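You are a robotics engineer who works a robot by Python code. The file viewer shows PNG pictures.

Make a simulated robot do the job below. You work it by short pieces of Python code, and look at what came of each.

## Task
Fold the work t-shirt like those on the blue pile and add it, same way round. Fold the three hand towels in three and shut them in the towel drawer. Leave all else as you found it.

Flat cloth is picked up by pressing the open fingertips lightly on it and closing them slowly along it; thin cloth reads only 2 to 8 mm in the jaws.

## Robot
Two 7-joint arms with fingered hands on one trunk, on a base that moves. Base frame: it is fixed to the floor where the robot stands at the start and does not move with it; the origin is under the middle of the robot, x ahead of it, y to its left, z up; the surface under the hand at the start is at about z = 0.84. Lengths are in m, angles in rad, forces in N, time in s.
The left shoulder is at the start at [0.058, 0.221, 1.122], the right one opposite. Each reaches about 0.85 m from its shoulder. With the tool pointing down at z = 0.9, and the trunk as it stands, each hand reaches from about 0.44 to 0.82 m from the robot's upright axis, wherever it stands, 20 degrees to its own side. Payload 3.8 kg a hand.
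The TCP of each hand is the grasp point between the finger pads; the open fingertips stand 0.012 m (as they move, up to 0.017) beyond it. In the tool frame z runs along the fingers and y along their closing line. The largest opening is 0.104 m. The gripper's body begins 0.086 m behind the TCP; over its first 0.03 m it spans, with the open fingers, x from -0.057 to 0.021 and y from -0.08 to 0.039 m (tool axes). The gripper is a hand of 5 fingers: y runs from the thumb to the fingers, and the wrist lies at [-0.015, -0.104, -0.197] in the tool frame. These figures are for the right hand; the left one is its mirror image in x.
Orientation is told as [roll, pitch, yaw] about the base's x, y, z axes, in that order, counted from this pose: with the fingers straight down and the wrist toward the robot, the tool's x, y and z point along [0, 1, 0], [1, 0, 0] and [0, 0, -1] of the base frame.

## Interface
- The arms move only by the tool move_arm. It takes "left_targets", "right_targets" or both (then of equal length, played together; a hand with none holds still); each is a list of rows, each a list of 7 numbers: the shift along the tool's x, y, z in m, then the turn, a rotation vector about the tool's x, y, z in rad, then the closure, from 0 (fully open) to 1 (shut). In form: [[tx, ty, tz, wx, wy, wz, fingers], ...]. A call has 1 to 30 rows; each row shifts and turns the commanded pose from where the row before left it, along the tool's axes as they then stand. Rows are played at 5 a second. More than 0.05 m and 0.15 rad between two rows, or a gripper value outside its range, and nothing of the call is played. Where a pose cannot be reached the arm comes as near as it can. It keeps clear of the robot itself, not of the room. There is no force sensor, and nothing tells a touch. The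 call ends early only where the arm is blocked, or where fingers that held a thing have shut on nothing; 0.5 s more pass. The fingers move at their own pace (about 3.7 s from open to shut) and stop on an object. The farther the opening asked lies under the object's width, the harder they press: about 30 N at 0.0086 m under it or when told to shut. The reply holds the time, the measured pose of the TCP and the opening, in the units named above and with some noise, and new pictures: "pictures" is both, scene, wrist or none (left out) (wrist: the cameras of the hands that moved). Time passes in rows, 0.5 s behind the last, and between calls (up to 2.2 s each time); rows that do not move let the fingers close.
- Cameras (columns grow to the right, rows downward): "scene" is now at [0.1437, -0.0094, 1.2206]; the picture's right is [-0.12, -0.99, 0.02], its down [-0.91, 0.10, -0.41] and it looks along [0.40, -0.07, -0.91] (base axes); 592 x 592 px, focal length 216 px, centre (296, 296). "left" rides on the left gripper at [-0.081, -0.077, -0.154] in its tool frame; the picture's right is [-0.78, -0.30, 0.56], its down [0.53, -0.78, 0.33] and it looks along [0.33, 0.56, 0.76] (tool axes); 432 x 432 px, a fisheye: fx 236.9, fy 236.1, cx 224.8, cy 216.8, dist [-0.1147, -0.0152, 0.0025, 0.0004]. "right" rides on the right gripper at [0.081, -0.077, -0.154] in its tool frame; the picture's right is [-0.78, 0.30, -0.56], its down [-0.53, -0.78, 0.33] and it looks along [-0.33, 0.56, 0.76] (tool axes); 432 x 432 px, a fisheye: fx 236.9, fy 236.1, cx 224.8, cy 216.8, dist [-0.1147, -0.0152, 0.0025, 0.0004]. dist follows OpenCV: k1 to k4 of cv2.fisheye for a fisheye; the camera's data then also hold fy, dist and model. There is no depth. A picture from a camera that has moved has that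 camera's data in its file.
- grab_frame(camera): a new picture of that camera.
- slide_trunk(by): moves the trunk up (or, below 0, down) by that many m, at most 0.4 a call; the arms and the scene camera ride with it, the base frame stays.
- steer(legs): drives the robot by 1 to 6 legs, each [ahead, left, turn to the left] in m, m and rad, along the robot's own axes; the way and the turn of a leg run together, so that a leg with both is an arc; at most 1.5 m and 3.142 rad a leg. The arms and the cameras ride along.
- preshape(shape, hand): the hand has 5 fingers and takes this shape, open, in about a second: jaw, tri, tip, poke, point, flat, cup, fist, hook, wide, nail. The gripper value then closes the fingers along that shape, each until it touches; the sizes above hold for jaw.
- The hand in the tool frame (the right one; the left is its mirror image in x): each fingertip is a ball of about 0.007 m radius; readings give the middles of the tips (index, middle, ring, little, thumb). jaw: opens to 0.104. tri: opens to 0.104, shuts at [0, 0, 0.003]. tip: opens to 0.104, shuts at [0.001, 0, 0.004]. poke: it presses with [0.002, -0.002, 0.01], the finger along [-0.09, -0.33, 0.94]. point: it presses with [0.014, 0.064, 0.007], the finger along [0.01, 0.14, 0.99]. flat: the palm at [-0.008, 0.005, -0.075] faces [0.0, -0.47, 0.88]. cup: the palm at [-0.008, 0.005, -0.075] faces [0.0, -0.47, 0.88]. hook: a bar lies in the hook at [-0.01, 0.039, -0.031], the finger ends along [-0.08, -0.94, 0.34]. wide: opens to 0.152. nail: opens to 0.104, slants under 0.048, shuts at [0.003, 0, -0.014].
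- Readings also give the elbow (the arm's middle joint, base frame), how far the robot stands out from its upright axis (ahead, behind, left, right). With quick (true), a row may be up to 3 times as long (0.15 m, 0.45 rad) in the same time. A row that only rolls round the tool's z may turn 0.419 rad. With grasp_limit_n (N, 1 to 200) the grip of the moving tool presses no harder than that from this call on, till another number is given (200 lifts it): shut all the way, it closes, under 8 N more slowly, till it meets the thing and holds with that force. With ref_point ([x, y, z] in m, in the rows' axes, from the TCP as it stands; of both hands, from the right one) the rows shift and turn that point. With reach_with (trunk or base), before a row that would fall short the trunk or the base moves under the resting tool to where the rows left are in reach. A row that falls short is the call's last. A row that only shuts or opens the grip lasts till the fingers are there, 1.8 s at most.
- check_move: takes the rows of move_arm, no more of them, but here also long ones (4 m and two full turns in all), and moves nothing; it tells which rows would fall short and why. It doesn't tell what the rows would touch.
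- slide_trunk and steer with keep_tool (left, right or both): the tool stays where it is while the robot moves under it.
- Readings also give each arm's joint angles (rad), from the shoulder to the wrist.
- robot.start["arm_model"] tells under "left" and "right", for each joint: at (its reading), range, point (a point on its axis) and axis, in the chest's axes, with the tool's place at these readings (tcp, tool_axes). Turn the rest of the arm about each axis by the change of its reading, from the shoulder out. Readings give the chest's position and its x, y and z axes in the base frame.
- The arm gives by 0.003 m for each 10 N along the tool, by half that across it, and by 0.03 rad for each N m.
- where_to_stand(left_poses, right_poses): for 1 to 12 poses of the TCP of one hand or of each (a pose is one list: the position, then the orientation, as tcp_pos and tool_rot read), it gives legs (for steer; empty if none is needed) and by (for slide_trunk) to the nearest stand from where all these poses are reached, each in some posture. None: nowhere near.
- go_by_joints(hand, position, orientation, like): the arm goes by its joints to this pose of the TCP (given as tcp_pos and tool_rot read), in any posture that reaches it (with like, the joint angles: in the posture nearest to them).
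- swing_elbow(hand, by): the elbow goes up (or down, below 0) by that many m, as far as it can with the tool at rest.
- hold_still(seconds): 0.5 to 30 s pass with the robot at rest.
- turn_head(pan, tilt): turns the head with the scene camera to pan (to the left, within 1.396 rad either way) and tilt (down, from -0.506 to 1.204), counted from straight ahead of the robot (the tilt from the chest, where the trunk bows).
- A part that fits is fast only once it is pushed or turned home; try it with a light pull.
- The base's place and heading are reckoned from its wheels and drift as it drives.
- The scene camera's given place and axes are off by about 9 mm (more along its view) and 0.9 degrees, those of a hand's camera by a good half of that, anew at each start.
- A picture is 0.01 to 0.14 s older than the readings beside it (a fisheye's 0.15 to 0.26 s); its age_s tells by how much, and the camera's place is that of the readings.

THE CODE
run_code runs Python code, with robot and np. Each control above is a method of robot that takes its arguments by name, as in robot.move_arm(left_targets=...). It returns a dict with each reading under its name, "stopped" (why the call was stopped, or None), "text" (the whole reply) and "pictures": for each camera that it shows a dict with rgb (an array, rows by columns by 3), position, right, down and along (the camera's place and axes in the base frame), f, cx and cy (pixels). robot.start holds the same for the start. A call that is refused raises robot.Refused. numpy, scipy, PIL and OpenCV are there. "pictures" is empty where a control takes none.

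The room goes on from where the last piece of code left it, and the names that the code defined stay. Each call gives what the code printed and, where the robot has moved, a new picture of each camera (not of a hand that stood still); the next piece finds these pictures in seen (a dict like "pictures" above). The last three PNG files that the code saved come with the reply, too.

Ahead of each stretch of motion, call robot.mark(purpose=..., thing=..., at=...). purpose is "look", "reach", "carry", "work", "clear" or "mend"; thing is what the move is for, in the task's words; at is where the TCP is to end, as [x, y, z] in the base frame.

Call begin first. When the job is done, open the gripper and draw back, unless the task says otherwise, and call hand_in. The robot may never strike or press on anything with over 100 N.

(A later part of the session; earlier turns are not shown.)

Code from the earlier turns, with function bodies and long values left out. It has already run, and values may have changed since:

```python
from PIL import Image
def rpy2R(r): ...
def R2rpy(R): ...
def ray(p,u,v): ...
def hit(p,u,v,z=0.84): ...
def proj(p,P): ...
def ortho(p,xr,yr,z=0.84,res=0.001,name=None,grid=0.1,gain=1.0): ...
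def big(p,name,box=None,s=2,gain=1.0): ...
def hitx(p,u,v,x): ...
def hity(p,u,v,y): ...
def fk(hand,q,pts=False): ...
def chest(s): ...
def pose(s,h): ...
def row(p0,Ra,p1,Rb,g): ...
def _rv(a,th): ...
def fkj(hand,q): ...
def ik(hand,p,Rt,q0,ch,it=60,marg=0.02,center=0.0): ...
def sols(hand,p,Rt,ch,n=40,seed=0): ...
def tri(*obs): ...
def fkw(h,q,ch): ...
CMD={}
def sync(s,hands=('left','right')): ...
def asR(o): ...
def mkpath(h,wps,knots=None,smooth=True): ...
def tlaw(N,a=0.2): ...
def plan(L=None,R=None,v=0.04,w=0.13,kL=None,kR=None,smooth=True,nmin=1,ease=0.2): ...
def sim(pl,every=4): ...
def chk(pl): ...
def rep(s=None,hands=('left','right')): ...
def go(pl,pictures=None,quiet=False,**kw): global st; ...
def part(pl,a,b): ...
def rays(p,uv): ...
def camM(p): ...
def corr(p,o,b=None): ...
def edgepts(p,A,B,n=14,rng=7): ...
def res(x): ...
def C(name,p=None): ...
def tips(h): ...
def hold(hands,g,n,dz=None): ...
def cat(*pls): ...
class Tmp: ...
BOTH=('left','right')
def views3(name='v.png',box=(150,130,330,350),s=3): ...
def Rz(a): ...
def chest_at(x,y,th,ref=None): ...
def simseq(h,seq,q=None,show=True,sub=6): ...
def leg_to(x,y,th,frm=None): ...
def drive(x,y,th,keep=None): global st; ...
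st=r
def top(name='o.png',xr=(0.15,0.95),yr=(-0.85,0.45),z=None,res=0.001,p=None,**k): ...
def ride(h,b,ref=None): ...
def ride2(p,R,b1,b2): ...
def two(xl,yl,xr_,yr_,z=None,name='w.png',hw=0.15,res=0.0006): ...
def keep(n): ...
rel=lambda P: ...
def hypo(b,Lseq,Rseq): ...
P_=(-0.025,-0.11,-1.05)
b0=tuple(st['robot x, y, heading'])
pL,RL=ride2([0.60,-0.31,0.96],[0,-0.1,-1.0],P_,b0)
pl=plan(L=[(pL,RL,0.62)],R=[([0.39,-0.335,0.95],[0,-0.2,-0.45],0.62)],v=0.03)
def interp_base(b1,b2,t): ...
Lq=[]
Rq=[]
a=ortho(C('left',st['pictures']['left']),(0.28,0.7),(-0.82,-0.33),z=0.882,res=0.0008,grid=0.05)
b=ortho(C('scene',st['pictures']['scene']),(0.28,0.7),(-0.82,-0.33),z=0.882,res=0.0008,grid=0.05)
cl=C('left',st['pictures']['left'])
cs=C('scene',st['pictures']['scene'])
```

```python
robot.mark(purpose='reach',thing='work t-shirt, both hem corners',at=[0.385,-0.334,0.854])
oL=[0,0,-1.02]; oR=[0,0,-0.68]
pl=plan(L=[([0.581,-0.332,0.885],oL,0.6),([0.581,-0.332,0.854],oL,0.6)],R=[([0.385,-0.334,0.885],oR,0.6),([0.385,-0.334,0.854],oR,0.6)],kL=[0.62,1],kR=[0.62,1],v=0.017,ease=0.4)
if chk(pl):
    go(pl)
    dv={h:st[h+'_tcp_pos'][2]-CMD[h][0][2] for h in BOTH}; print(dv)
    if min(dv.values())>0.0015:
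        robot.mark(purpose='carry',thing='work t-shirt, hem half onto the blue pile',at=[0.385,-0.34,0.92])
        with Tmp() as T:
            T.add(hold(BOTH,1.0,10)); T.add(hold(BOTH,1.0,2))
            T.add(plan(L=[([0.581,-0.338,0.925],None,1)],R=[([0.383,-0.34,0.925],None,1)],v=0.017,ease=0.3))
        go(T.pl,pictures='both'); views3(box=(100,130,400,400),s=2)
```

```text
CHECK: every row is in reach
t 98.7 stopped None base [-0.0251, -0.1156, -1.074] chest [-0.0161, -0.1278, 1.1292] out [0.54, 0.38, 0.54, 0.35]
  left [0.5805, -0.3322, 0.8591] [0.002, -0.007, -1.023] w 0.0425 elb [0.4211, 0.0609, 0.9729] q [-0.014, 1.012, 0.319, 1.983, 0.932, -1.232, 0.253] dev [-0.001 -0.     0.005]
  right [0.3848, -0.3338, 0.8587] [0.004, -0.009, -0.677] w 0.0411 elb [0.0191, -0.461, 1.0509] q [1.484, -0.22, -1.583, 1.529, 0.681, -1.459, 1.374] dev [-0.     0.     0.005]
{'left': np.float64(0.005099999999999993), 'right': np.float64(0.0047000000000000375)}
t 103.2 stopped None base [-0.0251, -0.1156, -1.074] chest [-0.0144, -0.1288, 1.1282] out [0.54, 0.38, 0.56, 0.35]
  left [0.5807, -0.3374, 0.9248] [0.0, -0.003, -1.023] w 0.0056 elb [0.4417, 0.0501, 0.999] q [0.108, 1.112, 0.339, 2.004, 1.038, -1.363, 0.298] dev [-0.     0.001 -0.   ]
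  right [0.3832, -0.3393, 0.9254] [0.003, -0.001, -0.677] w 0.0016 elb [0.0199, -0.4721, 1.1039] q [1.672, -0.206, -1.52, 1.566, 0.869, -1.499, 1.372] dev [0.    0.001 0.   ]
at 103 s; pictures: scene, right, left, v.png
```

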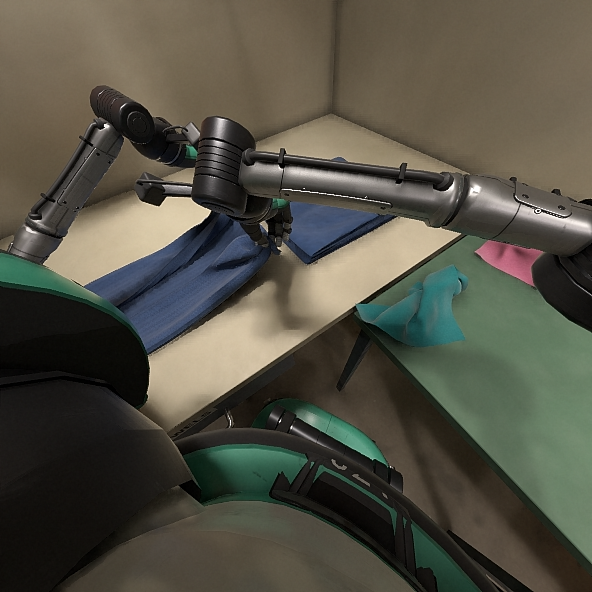

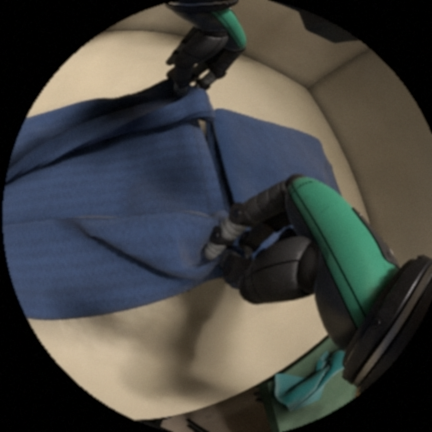

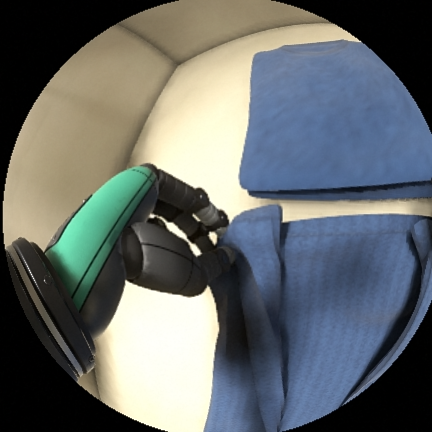

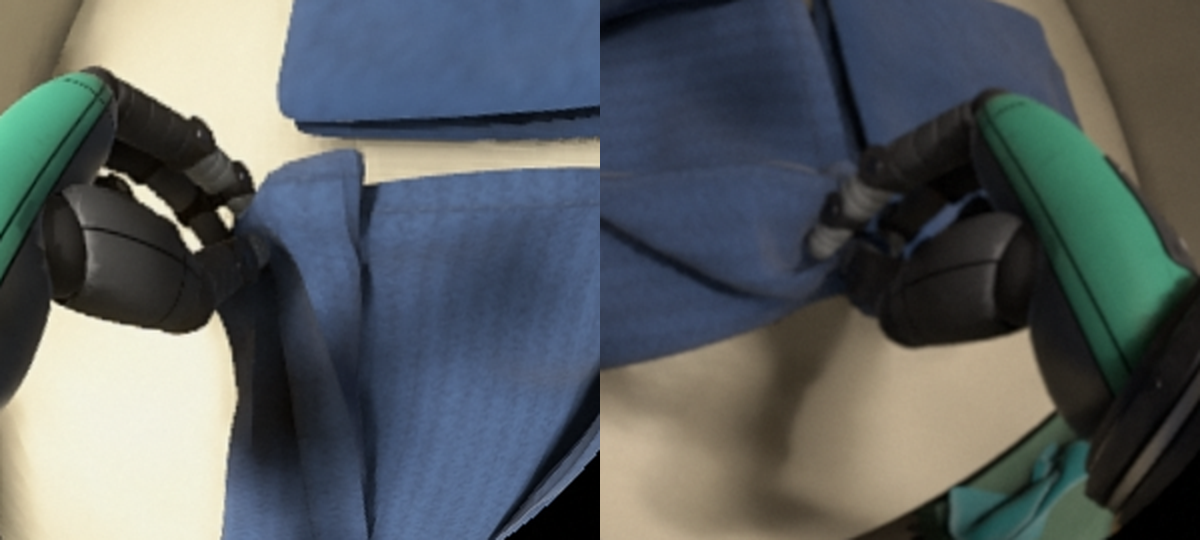

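```python
robot.mark(purpose='carry',thing='work t-shirt, hem half onto the blue pile',at=[0.368,-0.688,0.91])
pl=plan(L=[([0.58,-0.385,0.985],[0,-0.08,-1.02],1),([0.576,-0.52,1.01],[0,-0.2,-1.05],1),([0.574,-0.655,0.975],[0,-0.28,-1.08],1)],R=[([0.376,-0.387,0.985],[0,-0.08,-0.7],1),([0.368,-0.522,1.01],[0,-0.2,-0.75],1),([0.366,-0.657,0.975],[0,-0.28,-0.8],1)],kL=[0.23,0.61,1],kR=[0.23,0.61,1],v=0.025,ease=0.25)
sim(pl,5)
if chk(pl): go(pl,pictures='both'); top(xr=(0.15,0.8),yr=(-0.85,0.2),res=0.0009)
```

```text
left 19 rows
  4 [ 0.58  -0.384  0.984] q [ 0.5   1.23  0.01  1.95  1.08 -1.35  0.41] elb [0.469 0.02  1.038] wr [ 0.53  -0.274  1.173] 
  9 [ 0.577 -0.491  1.009] q [ 0.99  0.93 -0.38  1.73  0.84 -1.38  0.38] elb [ 0.472 -0.085  1.017] wr [ 0.52  -0.364  1.184] 
  14 [ 0.575 -0.599  0.998] q [ 1.19  0.65 -0.54  1.4   0.66 -1.23  0.33] elb [ 0.448 -0.172  1.017] wr [ 0.515 -0.46   1.163] 
  18 [ 0.574 -0.655  0.975] q [ 1.27  0.51 -0.6   1.15  0.59 -1.09  0.29] elb [ 0.427 -0.214  1.024] wr [ 0.514 -0.511  1.136] 
right 19 rows
  4 [ 0.376 -0.386  0.984] q [ 1.75 -0.1  -1.44  1.62  0.89 -1.52  1.32] elb [-0.002 -0.493  1.129] wr [ 0.275 -0.32   1.173] 
  9 [ 0.369 -0.493  1.009] q [ 1.77  0.09 -1.42  1.61  0.84 -1.4   1.19] elb [-0.048 -0.525  1.134] wr [ 0.257 -0.411  1.184] 
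  14 [ 0.366 -0.601  0.998] q [ 1.73  0.2  -1.44  1.47  0.78 -1.2   1.07] elb [-0.076 -0.539  1.122] wr [ 0.249 -0.506  1.163] 
  18 [ 0.366 -0.657  0.975] q [ 1.69  0.21 -1.46  1.34  0.75 -1.07  1.01] elb [-0.081 -0.54   1.11 ] wr [ 0.247 -0.556  1.136] 
CHECK: every row is in reach
t 107.7 stopped None base [-0.0251, -0.1156, -1.074] chest [-0.0147, -0.1286, 1.1289] out [0.8, 0.38, 0.42, 0.35]
  left [0.5733, -0.6542, 0.9753] [0.004, -0.278, -1.08] w 0.0032 elb [0.425, -0.2149, 1.0221] q [1.26, 0.496, -0.578, 1.157, 0.574, -1.096, 0.278] dev [-0.001  0.001  0.   ]
  right [0.3654, -0.6567, 0.9754] [0.003, -0.283, -0.799] w 0.0017 elb [-0.083, -0.541, 1.1259] q [1.752, 0.222, -1.546, 1.34, 0.806, -1.028, 1.059] dev [-0.001  0.     0.   ]
at 108 s; pictures: scene, right, left, o.png
```

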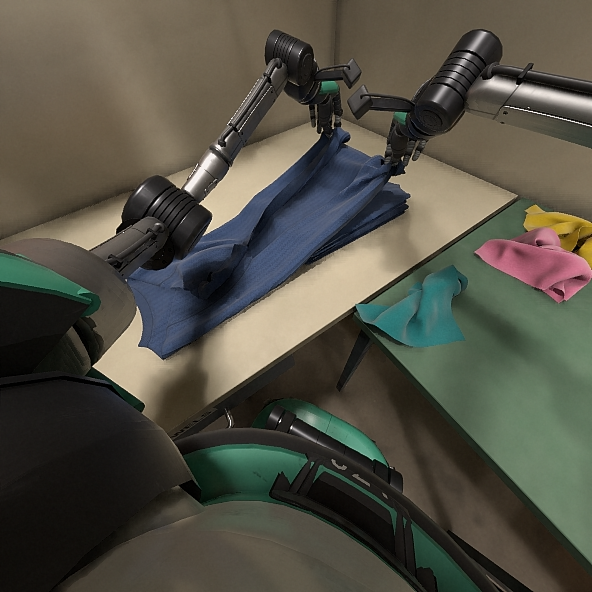

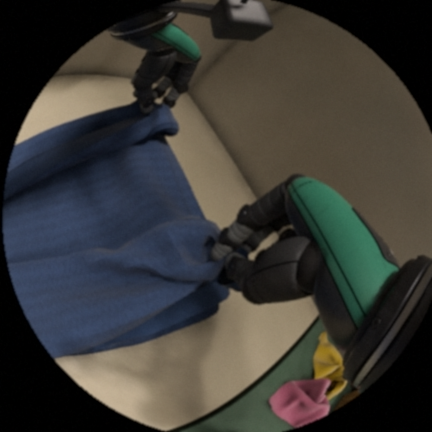

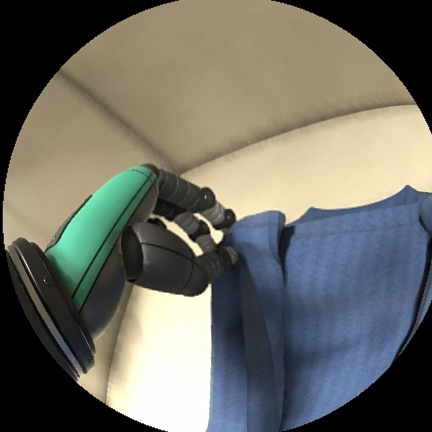

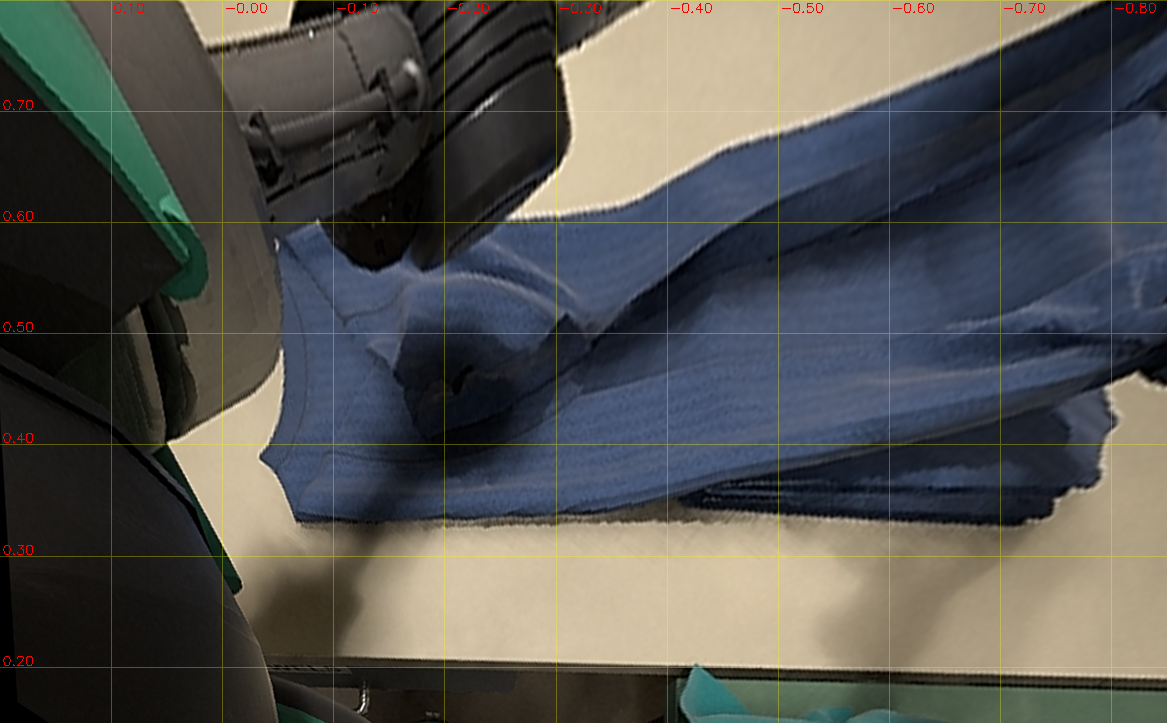

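```python
pl=plan(L=[([0.574,-0.678,0.945],[0,-0.24,-1.08],1),([0.574,-0.69,0.908],[0,-0.2,-1.08],1)],R=[([0.364,-0.68,0.945],[0,-0.24,-0.8],1),([0.363,-0.692,0.908],[0,-0.2,-0.8],1)],kL=[0.5,1],kR=[0.5,1],v=0.014,ease=0.3)
if chk(pl): go(pl,pictures='both'); top(xr=(0.15,0.8),yr=(-0.85,0.2),res=0.0009,z=0.885); two(0.52,-0.68,0.42,-0.68,z=0.888)
```

```text
CHECK: every row is in reach
t 109.9 stopped None base [-0.0251, -0.1156, -1.074] chest [-0.0147, -0.1288, 1.1286] out [0.84, 0.38, 0.37, 0.35]
  left [0.5734, -0.6899, 0.9086] [0.002, -0.204, -1.077] w 0.0035 elb [0.3961, -0.256, 1.032] q [1.33, 0.333, -0.618, 0.798, 0.557, -0.951, 0.199] dev [-0.001  0.     0.001]
  right [0.3631, -0.6921, 0.9079] [0.002, -0.204, -0.798] w 0.0017 elb [-0.069, -0.5348, 1.1001] q [1.667, 0.169, -1.587, 1.131, 0.869, -0.904, 0.934] dev [ 0. -0. -0.]
at 110 s; pictures: scene, right, left, o.png, w.png
```

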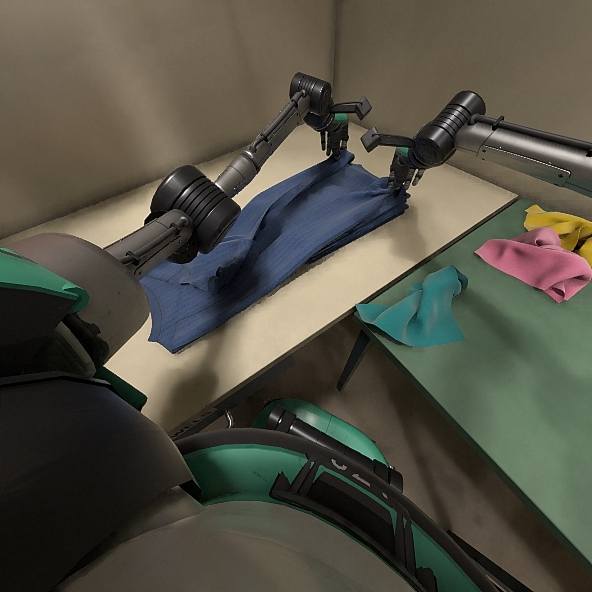

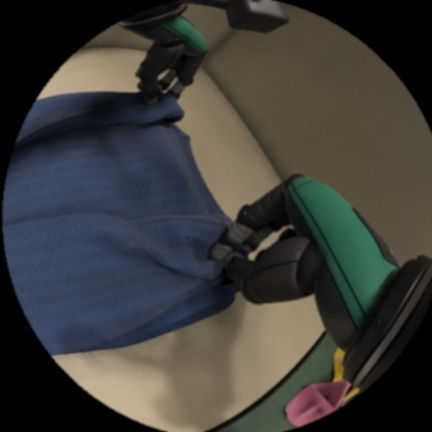

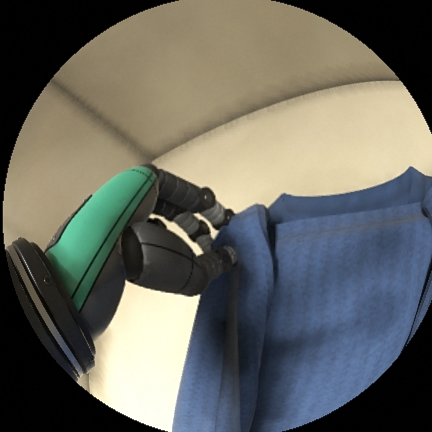

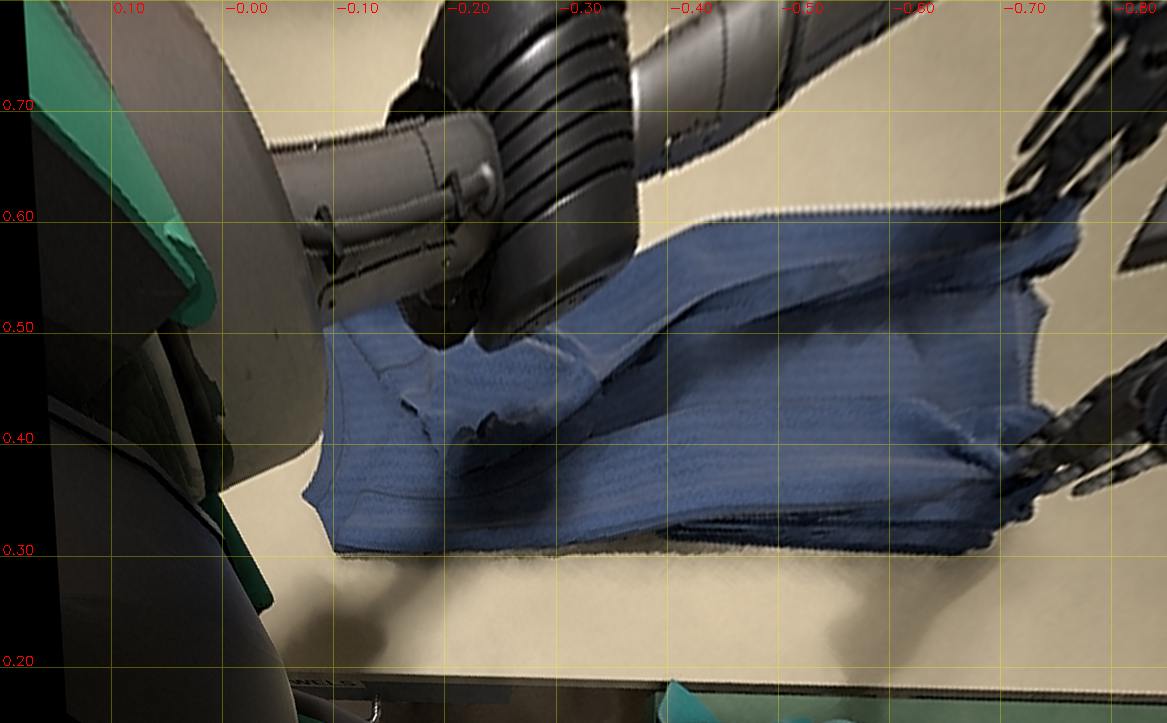

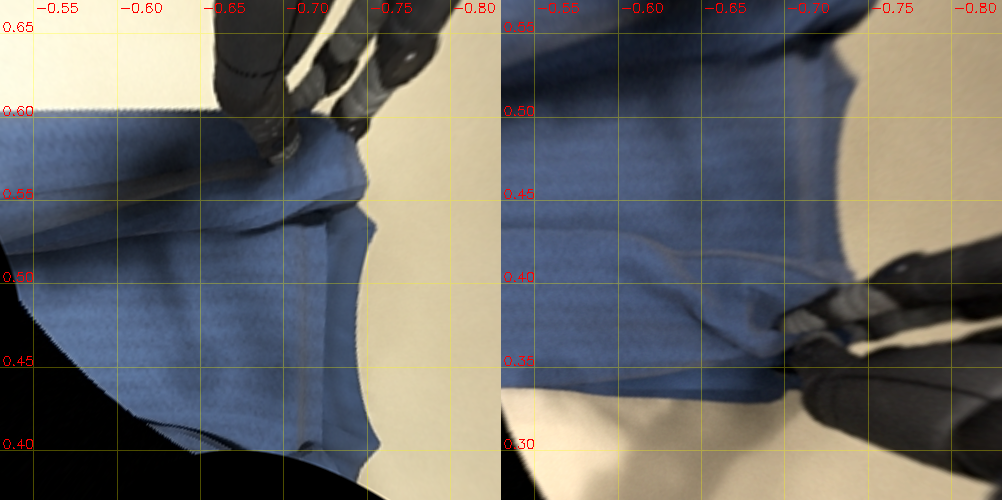

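```python
robot.mark(purpose='clear',thing='work t-shirt, hem',at=[0.37,-0.68,0.98])
with Tmp() as T:
    T.add(hold(BOTH,0.62,7))
    T.add(plan(L=[([0.58,-0.68,0.975],[0,-0.15,-1.08],0.62)],R=[([0.365,-0.68,0.975],[0,-0.15,-0.8],0.62)],v=0.022,w=0.08))
go(T.pl,pictures='both'); top(xr=(0.15,0.8),yr=(-0.85,0.2),res=0.0009); big(st['pictures']['scene'],'s.png',box=(130,130,430,370),s=4,gain=1.4); keep('hemdown')
```

```text
t 114.2 stopped None base [-0.0251, -0.1156, -1.074] chest [-0.0147, -0.1287, 1.1285] out [0.84, 0.38, 0.37, 0.35]
  left [0.5794, -0.6799, 0.9756] [-0.002, -0.15, -1.077] w 0.0373 elb [0.399, -0.266, 1.0698] q [1.47, 0.326, -0.592, 0.749, 0.597, -1.114, 0.138] dev [-0.001  0.     0.001]
  right [0.3647, -0.6795, 0.9751] [0.0, -0.154, -0.799] w 0.0389 elb [-0.062, -0.532, 1.1301] q [1.759, 0.141, -1.497, 1.115, 0.997, -1.054, 0.829] dev [-0.     0.001  0.   ]
at 114 s; pictures: scene, right, left, o.png, s.png
```

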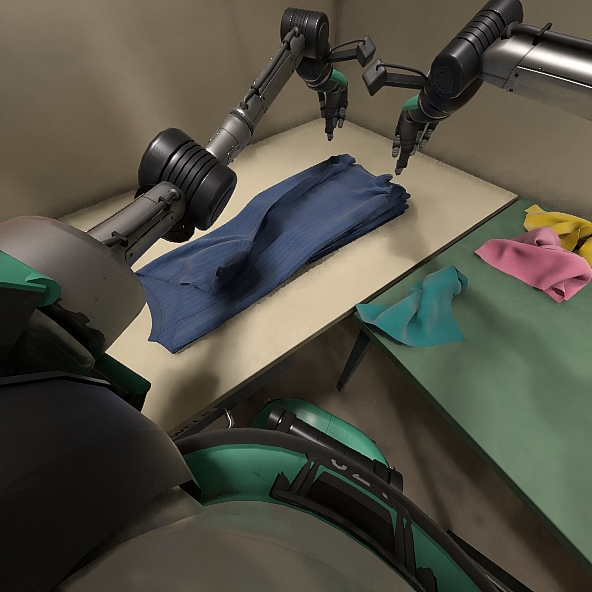

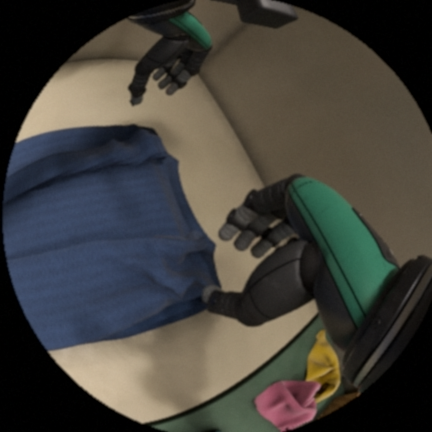

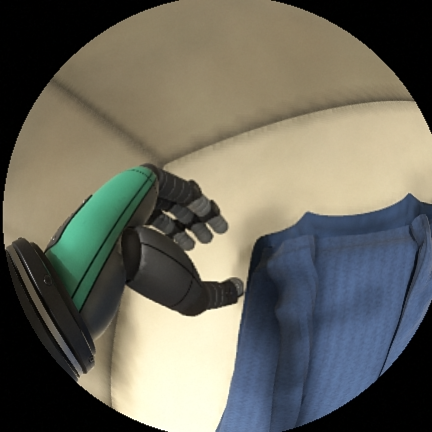

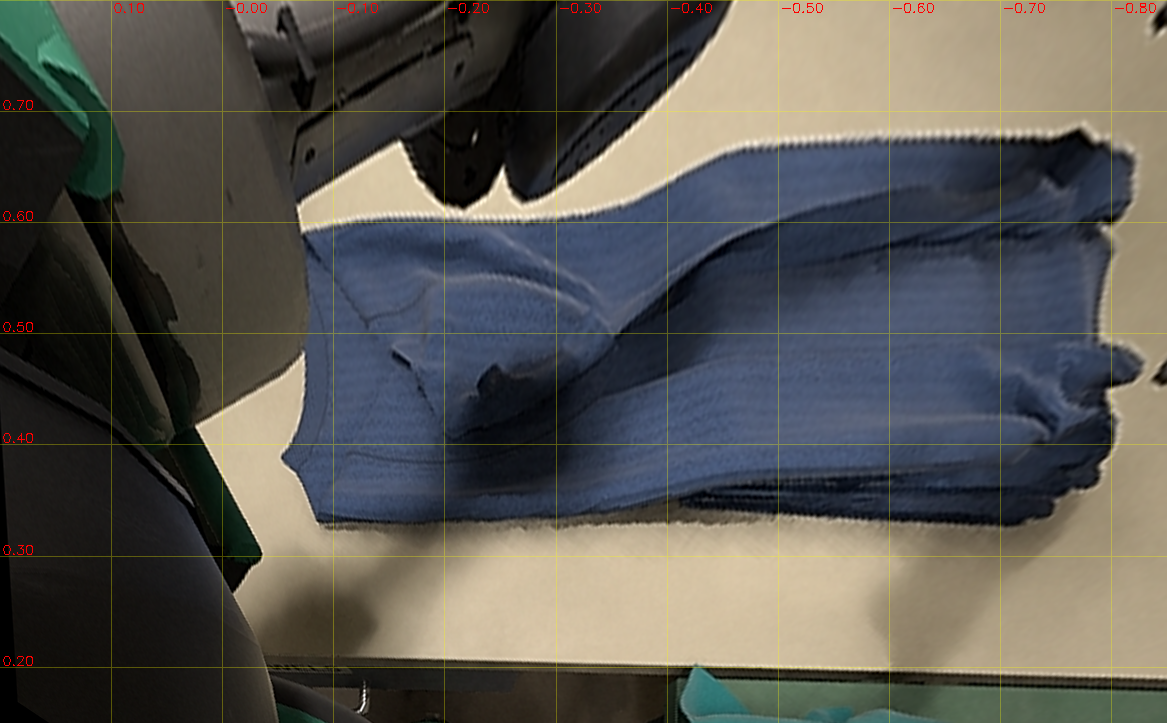

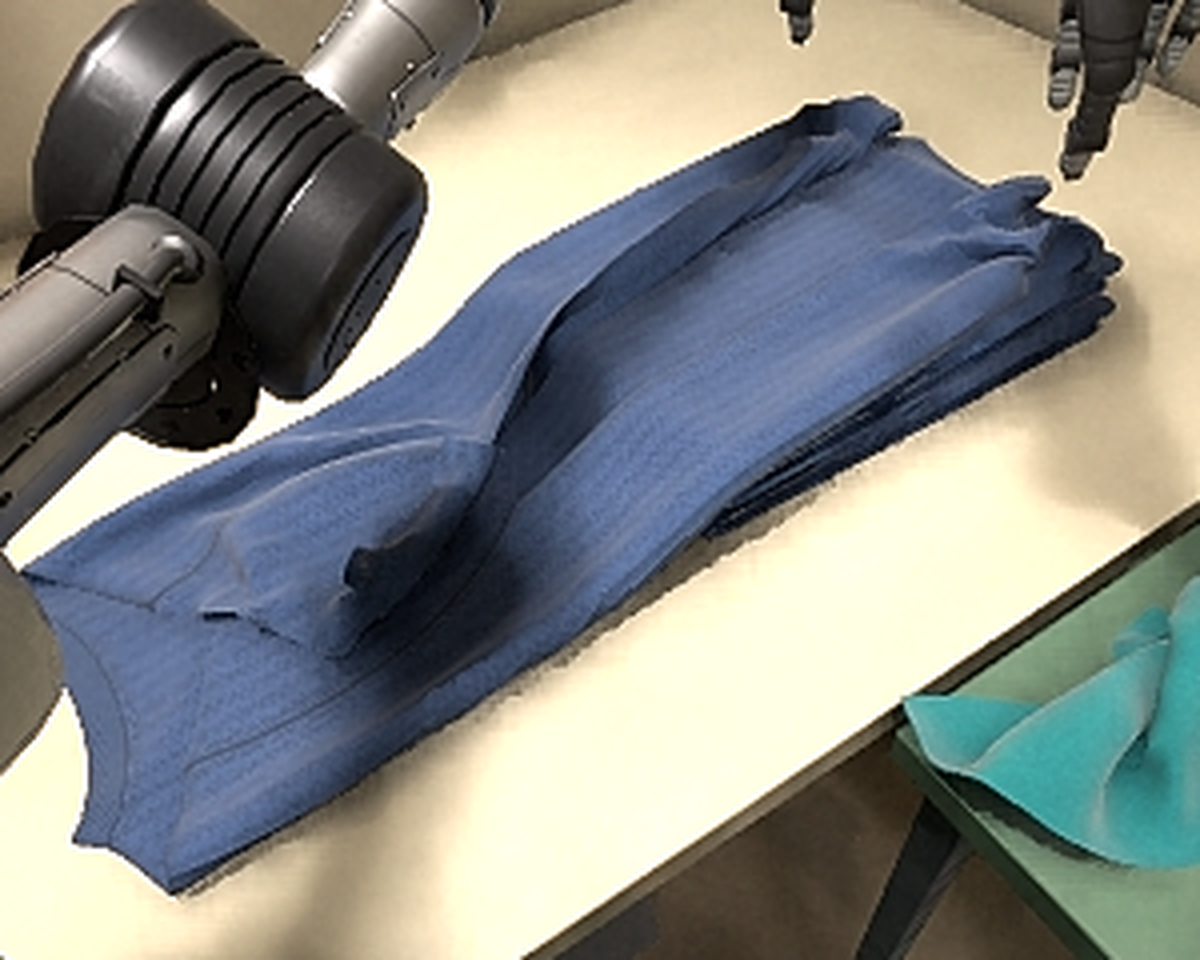

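```python
def segd(a,b,c,d):
    t=np.linspace(0,1,12)[:,None]; A=a+(b-a)*t; B=c+(d-c)*t
    return np.linalg.norm(A[:,None]-B[None],axis=2).min()
def caps(h,q,ch):
    p,R,P=fkw(h,q,ch); s=1 if h=='right' else -1
    cam=p+R@[0.081*s,-0.077,-0.154]; ea=ch[1]@fkj(h,q)[3][3:,3]; wa=ch[1]@fkj(h,q)[3][3:,5]
    return [('upper',P[1],P[3],0.055),('elbow',P[3]-0.04*ea,P[3]+0.04*ea,0.06),('fore',P[4],P[5],0.04),('wrist',P[5]-0.03*wa,P[5]+0.03*wa,0.04),('hand',P[6],p+R@[-0.017*s,0,-0.04],0.045),('cam',cam,cam+R@[0,0,-0.005],0.032)]
def clear(qL,qR,ch):
    return min((round(segd(a,b,c,d)-r1-r2,3),n1,n2) for n1,a,b,r1 in caps('left',qL,ch) for n2,c,d,r2 in caps('right',qR,ch))
def sim2(seq,qL=None,qR=None,show=True):
    "seq of (base,(pL,oL),(pR,oR))"
    q={'left':np.array(st['left_joint angles']) if qL is None else qL,'right':np.array(st['right_joint angles']) if qR is None else qR}; prev=None
    for b,l,r in seq:
        ch=chest_at(*b[:3]) if len(b)==3 else b; cur={'left':(l[0],l[1],ch),'right':(r[0],r[1],ch)}
        for h in BOTH: q[h],_=simseq(h,([prev[h]] if prev else [])+[cur[h]],q[h],show=False); 
        if show:
            for h in BOTH:
                qq,e,P=ik(h,cur[h][0],asR(cur[h][1]),q[h],ch); print(' ',h[0],np.array(cur[h][0]),'q',qq.round(2),'elb',P[3],'ERR %.3f'%e if e>1e-3 else '')
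            print('    clear',clear(q['left'],q['right'],ch))
        prev=cur
    return q
P2=(0.0,-0.125,-1.15)
for Q in [(-0.12,-0.06,-0.45),(-0.08,-0.04,-0.6)]:
    print('Q',Q)
    sim2([(Q,ride('left',Q),ride('right',Q)),(Q,([0.565,-0.098,0.856],[0,0,-1.3]),([0.372,-0.102,0.856],[0,0,-0.75])),(Q,([0.568,-0.28,1.08],[0,-0.15,-1.25]),([0.372,-0.285,1.08],[0,-0.15,-0.75])),
      (P2,([0.568,-0.28,1.08],[0,-0.15,-1.25]),([0.372,-0.285,1.08],[0,-0.15,-0.75])),(P2,([0.57,-0.42,1.15],[0,-0.15,-1.25]),([0.372,-0.42,1.15],[0,-0.15,-0.8])),(P2,([0.57,-0.68,0.935],[0,0.1,-1.3]),([0.372,-0.685,0.935],[0,0.15,-0.8]))])
```

```text
Q (-0.12, -0.06, -0.45)
  l [ 0.7   -0.165  0.976] q [ 1.47  0.33 -0.59  0.75  0.6  -1.11  0.14] elb [0.312 0.066 1.07 ] 
  r [ 0.526 -0.29   0.975] q [ 1.76  0.14 -1.5   1.11  0.99 -1.05  0.83] elb [ 0.094 -0.419  1.13 ] 
    clear (np.float64(0.07), 'cam', 'cam')
  l [ 0.565 -0.098  0.856] q [ 1.01  0.62 -0.47  1.24  1.2  -1.35 -0.67] elb [0.278 0.174 0.979] 
  r [ 0.372 -0.102  0.856] q [ 1.6  -0.19 -1.64  1.39  0.82 -1.7   1.87] elb [ 0.122 -0.326  1.079] 
    clear (np.float64(0.03), 'fore', 'cam')
  l [ 0.568 -0.28   1.08 ] q [ 1.62  0.21 -0.56  0.81  1.07 -1.4  -0.45] elb [0.308 0.032 1.111] 
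  r [ 0.372 -0.285  1.08 ] q [ 1.94  0.29 -1.38  1.69  0.97 -1.84  1.53] elb [ 0.063 -0.455  1.183] 
    clear (np.float64(0.053), 'cam', 'cam')
  l [ 0.568 -0.28   1.08 ] q [ 0.21  0.96  0.93  2.15  1.31 -1.85  0.02] elb [ 0.467 -0.003  0.973] 
  r [ 0.372 -0.285  1.08 ] q [ 2.01 -0.36 -1.29  1.64  1.03 -1.74  1.52] elb [ 0.044 -0.442  1.2  ] 
    clear (np.float64(0.054), 'cam', 'cam')
  l [ 0.57 -0.42  1.15] q [ 0.32  1.86  0.27  1.82  1.79 -1.11  0.24] elb [0.487 0.015 1.216] 
  r [ 0.372 -0.42   1.15 ] q [ 2.04 -0.15 -1.21  1.49  1.07 -1.67  1.21] elb [-0.003 -0.482  1.216] 
    clear (np.float64(0.052), 'cam', 'cam')
  l [ 0.57  -0.68   0.935] q [-1.13  2.55  1.04  0.9   1.93 -0.84  0.09] elb [ 0.46  -0.256  1.175] ERR 0.022
  r [ 0.372 -0.685  0.935] q [ 1.72 -0.24 -1.34  0.48  1.17 -1.2   0.39] elb [ 0.026 -0.478  1.123] 
    clear (np.float64(0.016), 'cam', 'cam')
Q (-0.08, -0.04, -0.6)
  l [ 0.715 -0.266  0.976] q [ 1.47  0.33 -0.59  0.75  0.6  -1.11  0.14] elb [0.366 0.02  1.07 ] 
  r [ 0.524 -0.364  0.975] q [ 1.76  0.14 -1.5   1.11  0.99 -1.05  0.83] elb [ 0.078 -0.427  1.13 ] 
    clear (np.float64(0.07), 'cam', 'cam')
  l [ 0.565 -0.098  0.856] q [ 0.71  0.89 -0.32  1.6   1.26 -1.29 -0.47] elb [0.319 0.225 0.972] 
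  r [ 0.372 -0.102  0.856] q [ 1.59 -0.23 -1.66  1.5   0.81 -1.71  1.87] elb [ 0.123 -0.327  1.078] 
    clear (np.float64(0.046), 'cam', 'cam')
  l [ 0.568 -0.28   1.08 ] q [ 1.43  0.46 -0.53  1.26  1.07 -1.48 -0.2 ] elb [0.376 0.06  1.065] 
  r [ 0.372 -0.285  1.08 ] q [ 1.92  0.24 -1.36  1.74  0.98 -1.81  1.49] elb [ 0.054 -0.446  1.181] 
    clear (np.float64(0.053), 'cam', 'cam')
  l [ 0.568 -0.28   1.08 ] q [ 0.2   0.96  0.93  2.15  1.31 -1.85  0.02] elb [ 0.467 -0.002  0.974] 
  r [ 0.372 -0.285  1.08 ] q [ 2.   -0.36 -1.29  1.64  1.02 -1.75  1.51] elb [ 0.044 -0.442  1.198] 
    clear (np.float64(0.054), 'cam', 'cam')
  l [ 0.57 -0.42  1.15] q [ 0.31  1.85  0.29  1.82  1.78 -1.12  0.25] elb [0.488 0.014 1.213] 
  r [ 0.372 -0.42   1.15 ] q [ 2.03 -0.15 -1.2   1.49  1.07 -1.68  1.21] elb [-0.003 -0.482  1.214] 
    clear (np.float64(0.052), 'cam', 'cam')
  l [ 0.57  -0.68   0.935] q [-1.13  2.55  1.04  0.9   1.93 -0.84  0.09] elb [ 0.46  -0.256  1.175] ERR 0.022
  r [ 0.372 -0.685  0.935] q [ 1.72 -0.24 -1.33  0.48  1.16 -1.2   0.39] elb [ 0.026 -0.477  1.122] 
    clear (np.float64(0.016), 'cam', 'cam')
at 114 s; pictures: none, as the robot has not moved
```

```python
Q=(-0.07,-0.05,-0.62)
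for P2 in [(-0.01,-0.125,-1.08)]:
    A=(([0.57,-0.40,1.14],[0,-0.3,-1.15]),([0.372,-0.405,1.14],[0,-0.3,-0.7]))
    sim2([(Q,ride('left',Q),ride('right',Q)),(Q,([0.565,-0.098,0.856],[0,0,-1.25]),([0.372,-0.102,0.856],[0,0,-0.75])),(Q,([0.568,-0.24,1.04],[0,-0.15,-1.2]),([0.372,-0.245,1.04],[0,-0.15,-0.7])),(Q,*A),
      (P2,*A),(P2,([0.57,-0.56,1.07],[0,-0.1,-1.25]),([0.372,-0.565,1.07],[0,-0.1,-0.7])),(P2,([0.57,-0.68,0.935],[0,0.03,-1.3]),([0.372,-0.685,0.935],[0,0.08,-0.7]))])
```

```text
l [ 0.721 -0.292  0.976] q [ 1.47  0.33 -0.59  0.75  0.6  -1.11  0.14] elb [0.377 0.001 1.07 ] 
  r [ 0.528 -0.386  0.975] q [ 1.76  0.14 -1.5   1.11  0.99 -1.05  0.83] elb [ 0.08 -0.44  1.13] 
    clear (np.float64(0.07), 'cam', 'cam')
  l [ 0.565 -0.098  0.856] q [ 0.6   0.97 -0.26  1.69  1.28 -1.24 -0.38] elb [0.322 0.235 0.978] 
  r [ 0.372 -0.102  0.856] q [ 1.59 -0.27 -1.66  1.51  0.81 -1.73  1.89] elb [ 0.13  -0.331  1.077] 
    clear (np.float64(0.047), 'cam', 'cam')
  l [ 0.568 -0.24   1.04 ] q [ 1.21  0.65 -0.45  1.54  1.1  -1.46 -0.11] elb [0.382 0.107 1.025] 
  r [ 0.372 -0.245  1.04 ] q [ 1.87  0.14 -1.4   1.8   0.93 -1.81  1.59] elb [ 0.077 -0.439  1.165] 
    clear (np.float64(0.058), 'cam', 'cam')
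  l [ 0.57 -0.4   1.14] q [ 1.61  0.25 -0.6   1.03  0.91 -1.3  -0.06] elb [ 0.372 -0.023  1.109] 
  r [ 0.372 -0.405  1.14 ] q [ 1.97  0.5  -1.31  1.79  0.92 -1.65  1.25] elb [-0.005 -0.505  1.191] 
    clear (np.float64(0.063), 'cam', 'cam')
  l [ 0.57 -0.4   1.14] q [ 0.88  1.14  0.05  1.96  1.16 -1.53  0.29] elb [ 0.496 -0.033  1.051] 
  r [ 0.372 -0.405  1.14 ] q [ 2.03 -0.03 -1.28  1.7   0.97 -1.59  1.3 ] elb [-0.014 -0.504  1.212] 
    clear (np.float64(0.063), 'cam', 'cam')
  l [ 0.57 -0.56  1.07] q [ 1.36  0.72 -0.52  1.39  0.93 -1.51  0.13] elb [ 0.478 -0.181  1.061] 
  r [ 0.372 -0.565  1.07 ] q [ 1.87  0.12 -1.33  1.4   1.07 -1.37  0.9 ] elb [-0.046 -0.536  1.165] 
    clear (np.float64(0.059), 'cam', 'cam')
  l [ 0.57  -0.68   0.935] q [ 1.57  0.26 -0.68  0.46  0.84 -1.15 -0.19] elb [ 0.399 -0.295  1.096] 
  r [ 0.372 -0.685  0.935] q [ 1.69 -0.01 -1.38  0.8   1.17 -1.15  0.45] elb [-0.011 -0.519  1.113] 
    clear (np.float64(0.046), 'cam', 'cam')
at 114 s; pictures: none, as the robot has not moved
```

```python
robot.mark(purpose='reach',thing='work t-shirt, both shoulders',at=[0.372,-0.102,0.90])
if drive(*Q):
    top(xr=(0.15,0.8),yr=(-0.85,0.2),res=0.0009); keep('Q')
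    pl=plan(L=[([0.60,-0.14,0.955],[0,-0.05,-1.1],0.64),([0.565,-0.098,0.91],[0,0,-1.25],0.64)],R=[([0.41,-0.16,0.955],[0,-0.05,-0.65],0.64),([0.372,-0.102,0.91],[0,0,-0.75],0.64)],kL=[0.72,1],kR=[0.72,1],v=0.035)
    sim(pl,4)
    if chk(pl): go(pl,pictures='both'); two(0.52,-0.12,0.42,-0.12,z=0.847,hw=0.12,res=0.0005)
```

```text
t 116.3 stopped None base [-0.0695, -0.0454, -0.622] chest [-0.0532, -0.056, 1.1286] out [0.84, 0.37, 0.37, 0.35]
  left [0.7221, -0.2914, 0.9752] [0.0, -0.15, -0.625] w 0.0373 elb [0.379, 0.0018, 1.0689] q [1.468, 0.328, -0.592, 0.752, 0.597, -1.114, 0.138] dev [0.142 0.389 0.   ]
  right [0.5294, -0.3854, 0.9759] [0.0, -0.154, -0.345] w 0.039 elb [0.0819, -0.439, 1.1301] q [1.761, 0.14, -1.496, 1.112, 0.997, -1.054, 0.826] dev [0.164 0.295 0.001]
left 13 rows
  3 [ 0.669 -0.225  0.972] q [ 1.21  0.59 -0.49  1.26  0.81 -1.3   0.02] elb [0.382 0.089 1.018] wr [ 0.594 -0.122  1.156] 
  7 [ 0.613 -0.156  0.96 ] q [ 0.99  0.8  -0.35  1.55  1.07 -1.4  -0.14] elb [0.366 0.164 0.997] wr [ 0.568 -0.047  1.15 ] 
  11 [ 0.569 -0.103  0.918] q [ 0.72  0.95 -0.23  1.71  1.27 -1.39 -0.31] elb [0.339 0.222 0.988] wr [0.548 0.002 1.114] 
  12 [ 0.565 -0.098  0.91 ] q [ 0.69  0.96 -0.21  1.72  1.28 -1.38 -0.33] elb [0.335 0.228 0.987] wr [0.546 0.006 1.107] 
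right 13 rows
  3 [ 0.479 -0.284  0.972] q [ 1.79  0.09 -1.53  1.41  0.9  -1.34  1.24] elb [ 0.089 -0.427  1.138] wr [ 0.359 -0.24   1.156] 
  7 [ 0.423 -0.183  0.96 ] q [ 1.79 -0.08 -1.54  1.53  0.91 -1.62  1.57] elb [ 0.114 -0.385  1.138] wr [ 0.319 -0.127  1.15 ] 
  11 [ 0.377 -0.109  0.918] q [ 1.72 -0.25 -1.58  1.54  0.92 -1.77  1.84] elb [ 0.132 -0.339  1.115] wr [ 0.288 -0.049  1.114] 
  12 [ 0.372 -0.102  0.91 ] q [ 1.7  -0.26 -1.59  1.54  0.92 -1.78  1.87] elb [ 0.133 -0.334  1.111] wr [ 0.285 -0.042  1.107] 
CHECK: every row is in reach
t 119.3 stopped None base [-0.0694, -0.0455, -0.624] chest [-0.0528, -0.0566, 1.1278] out [0.61, 0.37, 0.53, 0.35]
  left [0.5649, -0.0988, 0.9099] [0.0, -0.003, -1.248] w 0.0367 elb [0.3341, 0.226, 0.9829] q [0.681, 0.951, -0.195, 1.731, 1.272, -1.389, -0.328] dev [-0.    -0.001 -0.   ]
  right [0.3729, -0.1015, 0.9093] [-0.002, -0.001, -0.752] w 0.0387 elb [0.1341, -0.333, 1.11] q [1.7, -0.267, -1.587, 1.536, 0.918, -1.782, 1.868] dev [ 0.001  0.001 -0.001]
at 119 s; pictures: scene, right, left, o.png, w.png
```

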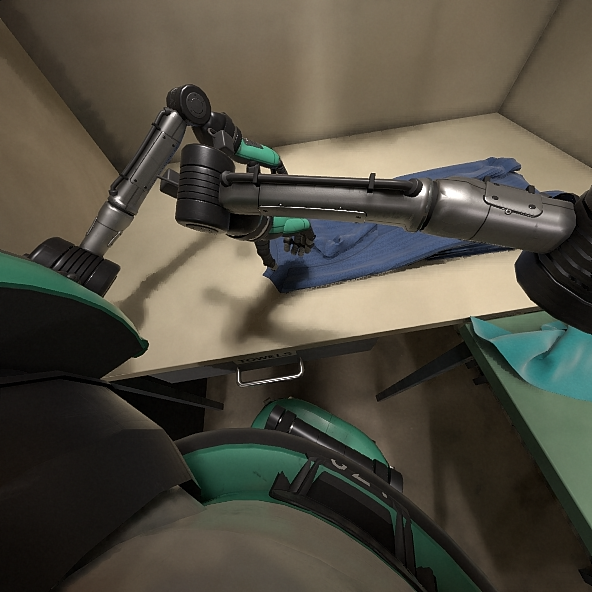

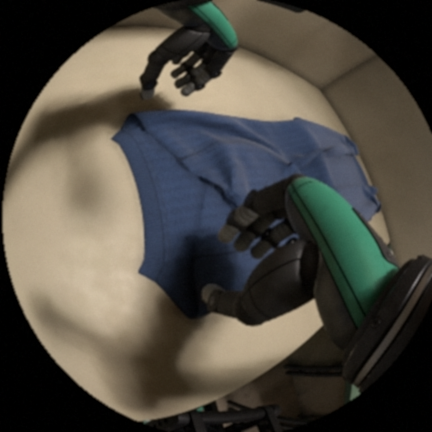

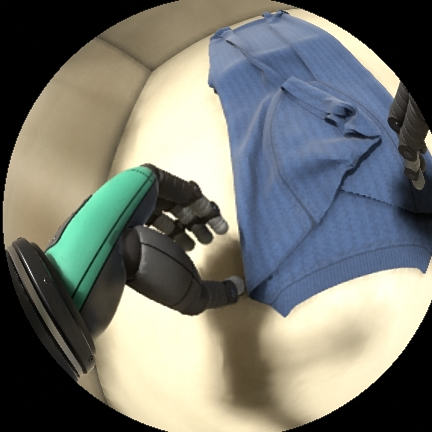

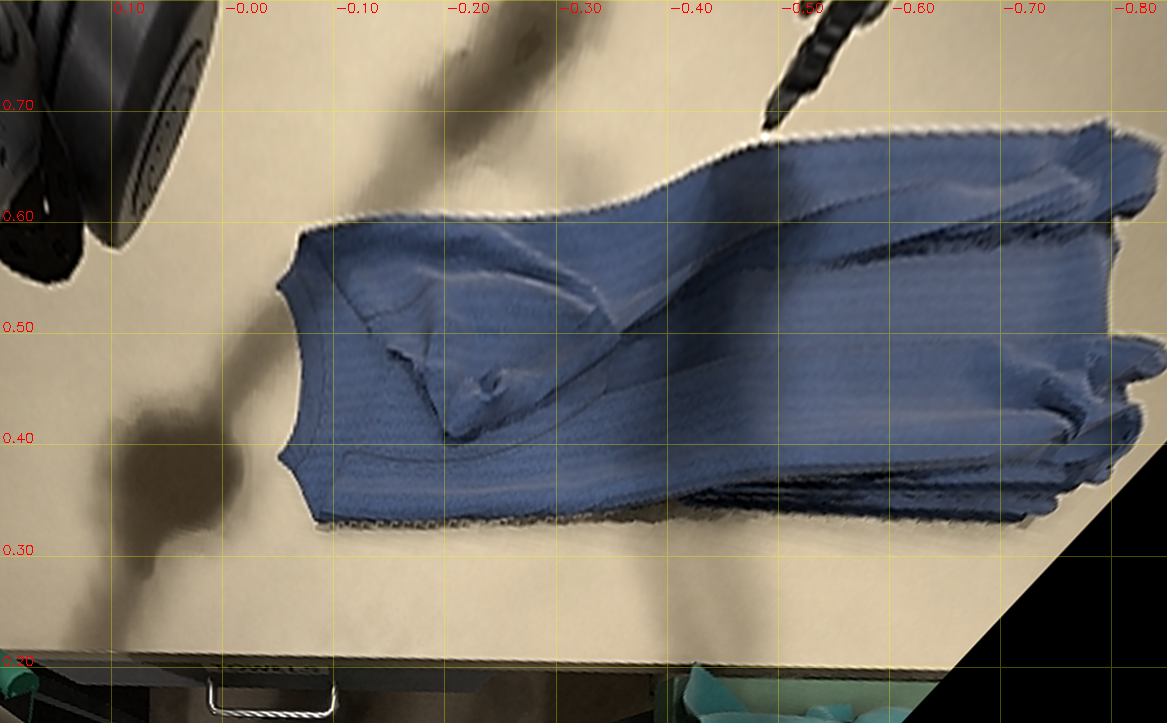

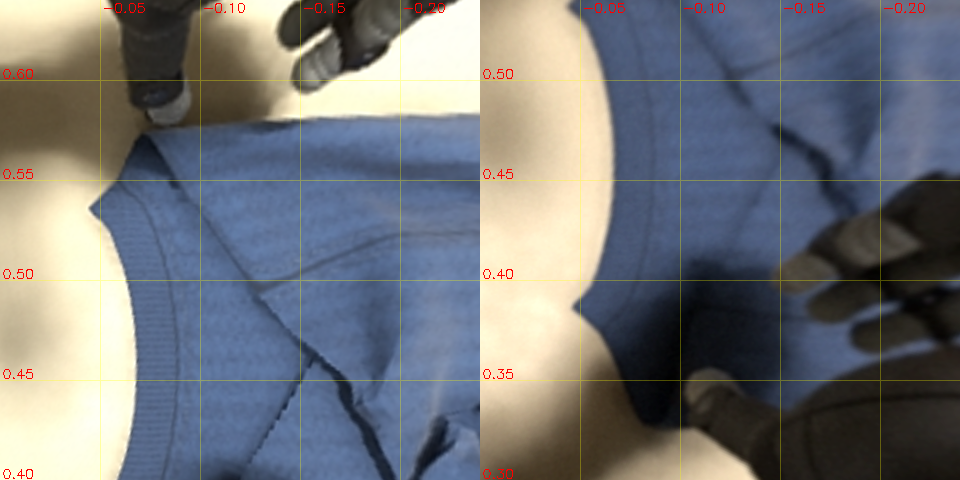

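```python
robot.mark(purpose='reach',thing='work t-shirt, both shoulders',at=[0.362,-0.103,0.854])
oL=[0,0,-1.25]; oR=[0,0,-0.85]
pl=plan(L=[([0.555,-0.093,0.88],oL,0.64),([0.555,-0.093,0.854],oL,0.64)],R=[([0.362,-0.103,0.88],oR,0.64),([0.362,-0.103,0.8545],oR,0.64)],kL=[0.55,1],kR=[0.55,1],v=0.014,ease=0.4)
if chk(pl):
    go(pl)
    dv={h:st[h+'_tcp_pos'][2]-CMD[h][0][2] for h in BOTH}; print(dv)
    if min(dv.values())>0.0015:
        robot.mark(purpose='work',thing='work t-shirt, fold the collar half over',at=[0.366,-0.405,1.15])
        with Tmp() as T:
            T.add(hold(BOTH,1.0,9)); T.add(hold(BOTH,1.0,2))
            T.add(plan(L=[([0.557,-0.105,0.885],None,1),([0.559,-0.145,0.925],[0,-0.05,-1.23],1)],R=[([0.362,-0.114,0.885],None,1),([0.362,-0.153,0.925],[0,-0.05,-0.82],1)],kL=[0.4,1],kR=[0.4,1],v=0.017,ease=0.3))
        go(T.pl,pictures='both'); views3(box=(100,130,400,400),s=2)
```

```text
CHECK: every row is in reach
t 121.0 stopped None base [-0.0694, -0.0455, -0.624] chest [-0.054, -0.0562, 1.1284] out [0.6, 0.37, 0.53, 0.35]
  left [0.5549, -0.0948, 0.8579] [0.004, -0.011, -1.246] w 0.0373 elb [0.3161, 0.2422, 0.971] q [0.522, 0.963, -0.183, 1.758, 1.255, -1.251, -0.358] dev [-0.    -0.002  0.004]
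  right [0.3627, -0.1038, 0.8574] [0.002, -0.005, -0.852] w 0.0393 elb [0.1309, -0.3261, 1.0719] q [1.566, -0.281, -1.651, 1.513, 0.813, -1.81, 1.972] dev [ 0.001 -0.001  0.003]
{'left': np.float64(0.0038999999999999035), 'right': np.float64(0.0029000000000001247)}
t 125.6 stopped None base [-0.0694, -0.0455, -0.624] chest [-0.0531, -0.0564, 1.1287] out [0.62, 0.37, 0.51, 0.35]
  left [0.5595, -0.1459, 0.9253] [-0.002, -0.051, -1.227] w 0.0005 elb [0.345, 0.198, 0.98] q [0.787, 0.869, -0.283, 1.731, 1.197, -1.374, -0.232] dev [ 0.001 -0.001  0.   ]
  right [0.3629, -0.1533, 0.9255] [-0.002, -0.049, -0.824] w 0.0066 elb [0.1211, -0.3711, 1.119] q [1.73, -0.131, -1.576, 1.669, 0.911, -1.841, 1.911] dev [ 0.001 -0.     0.001]
at 126 s; pictures: scene, right, left, v.png
```

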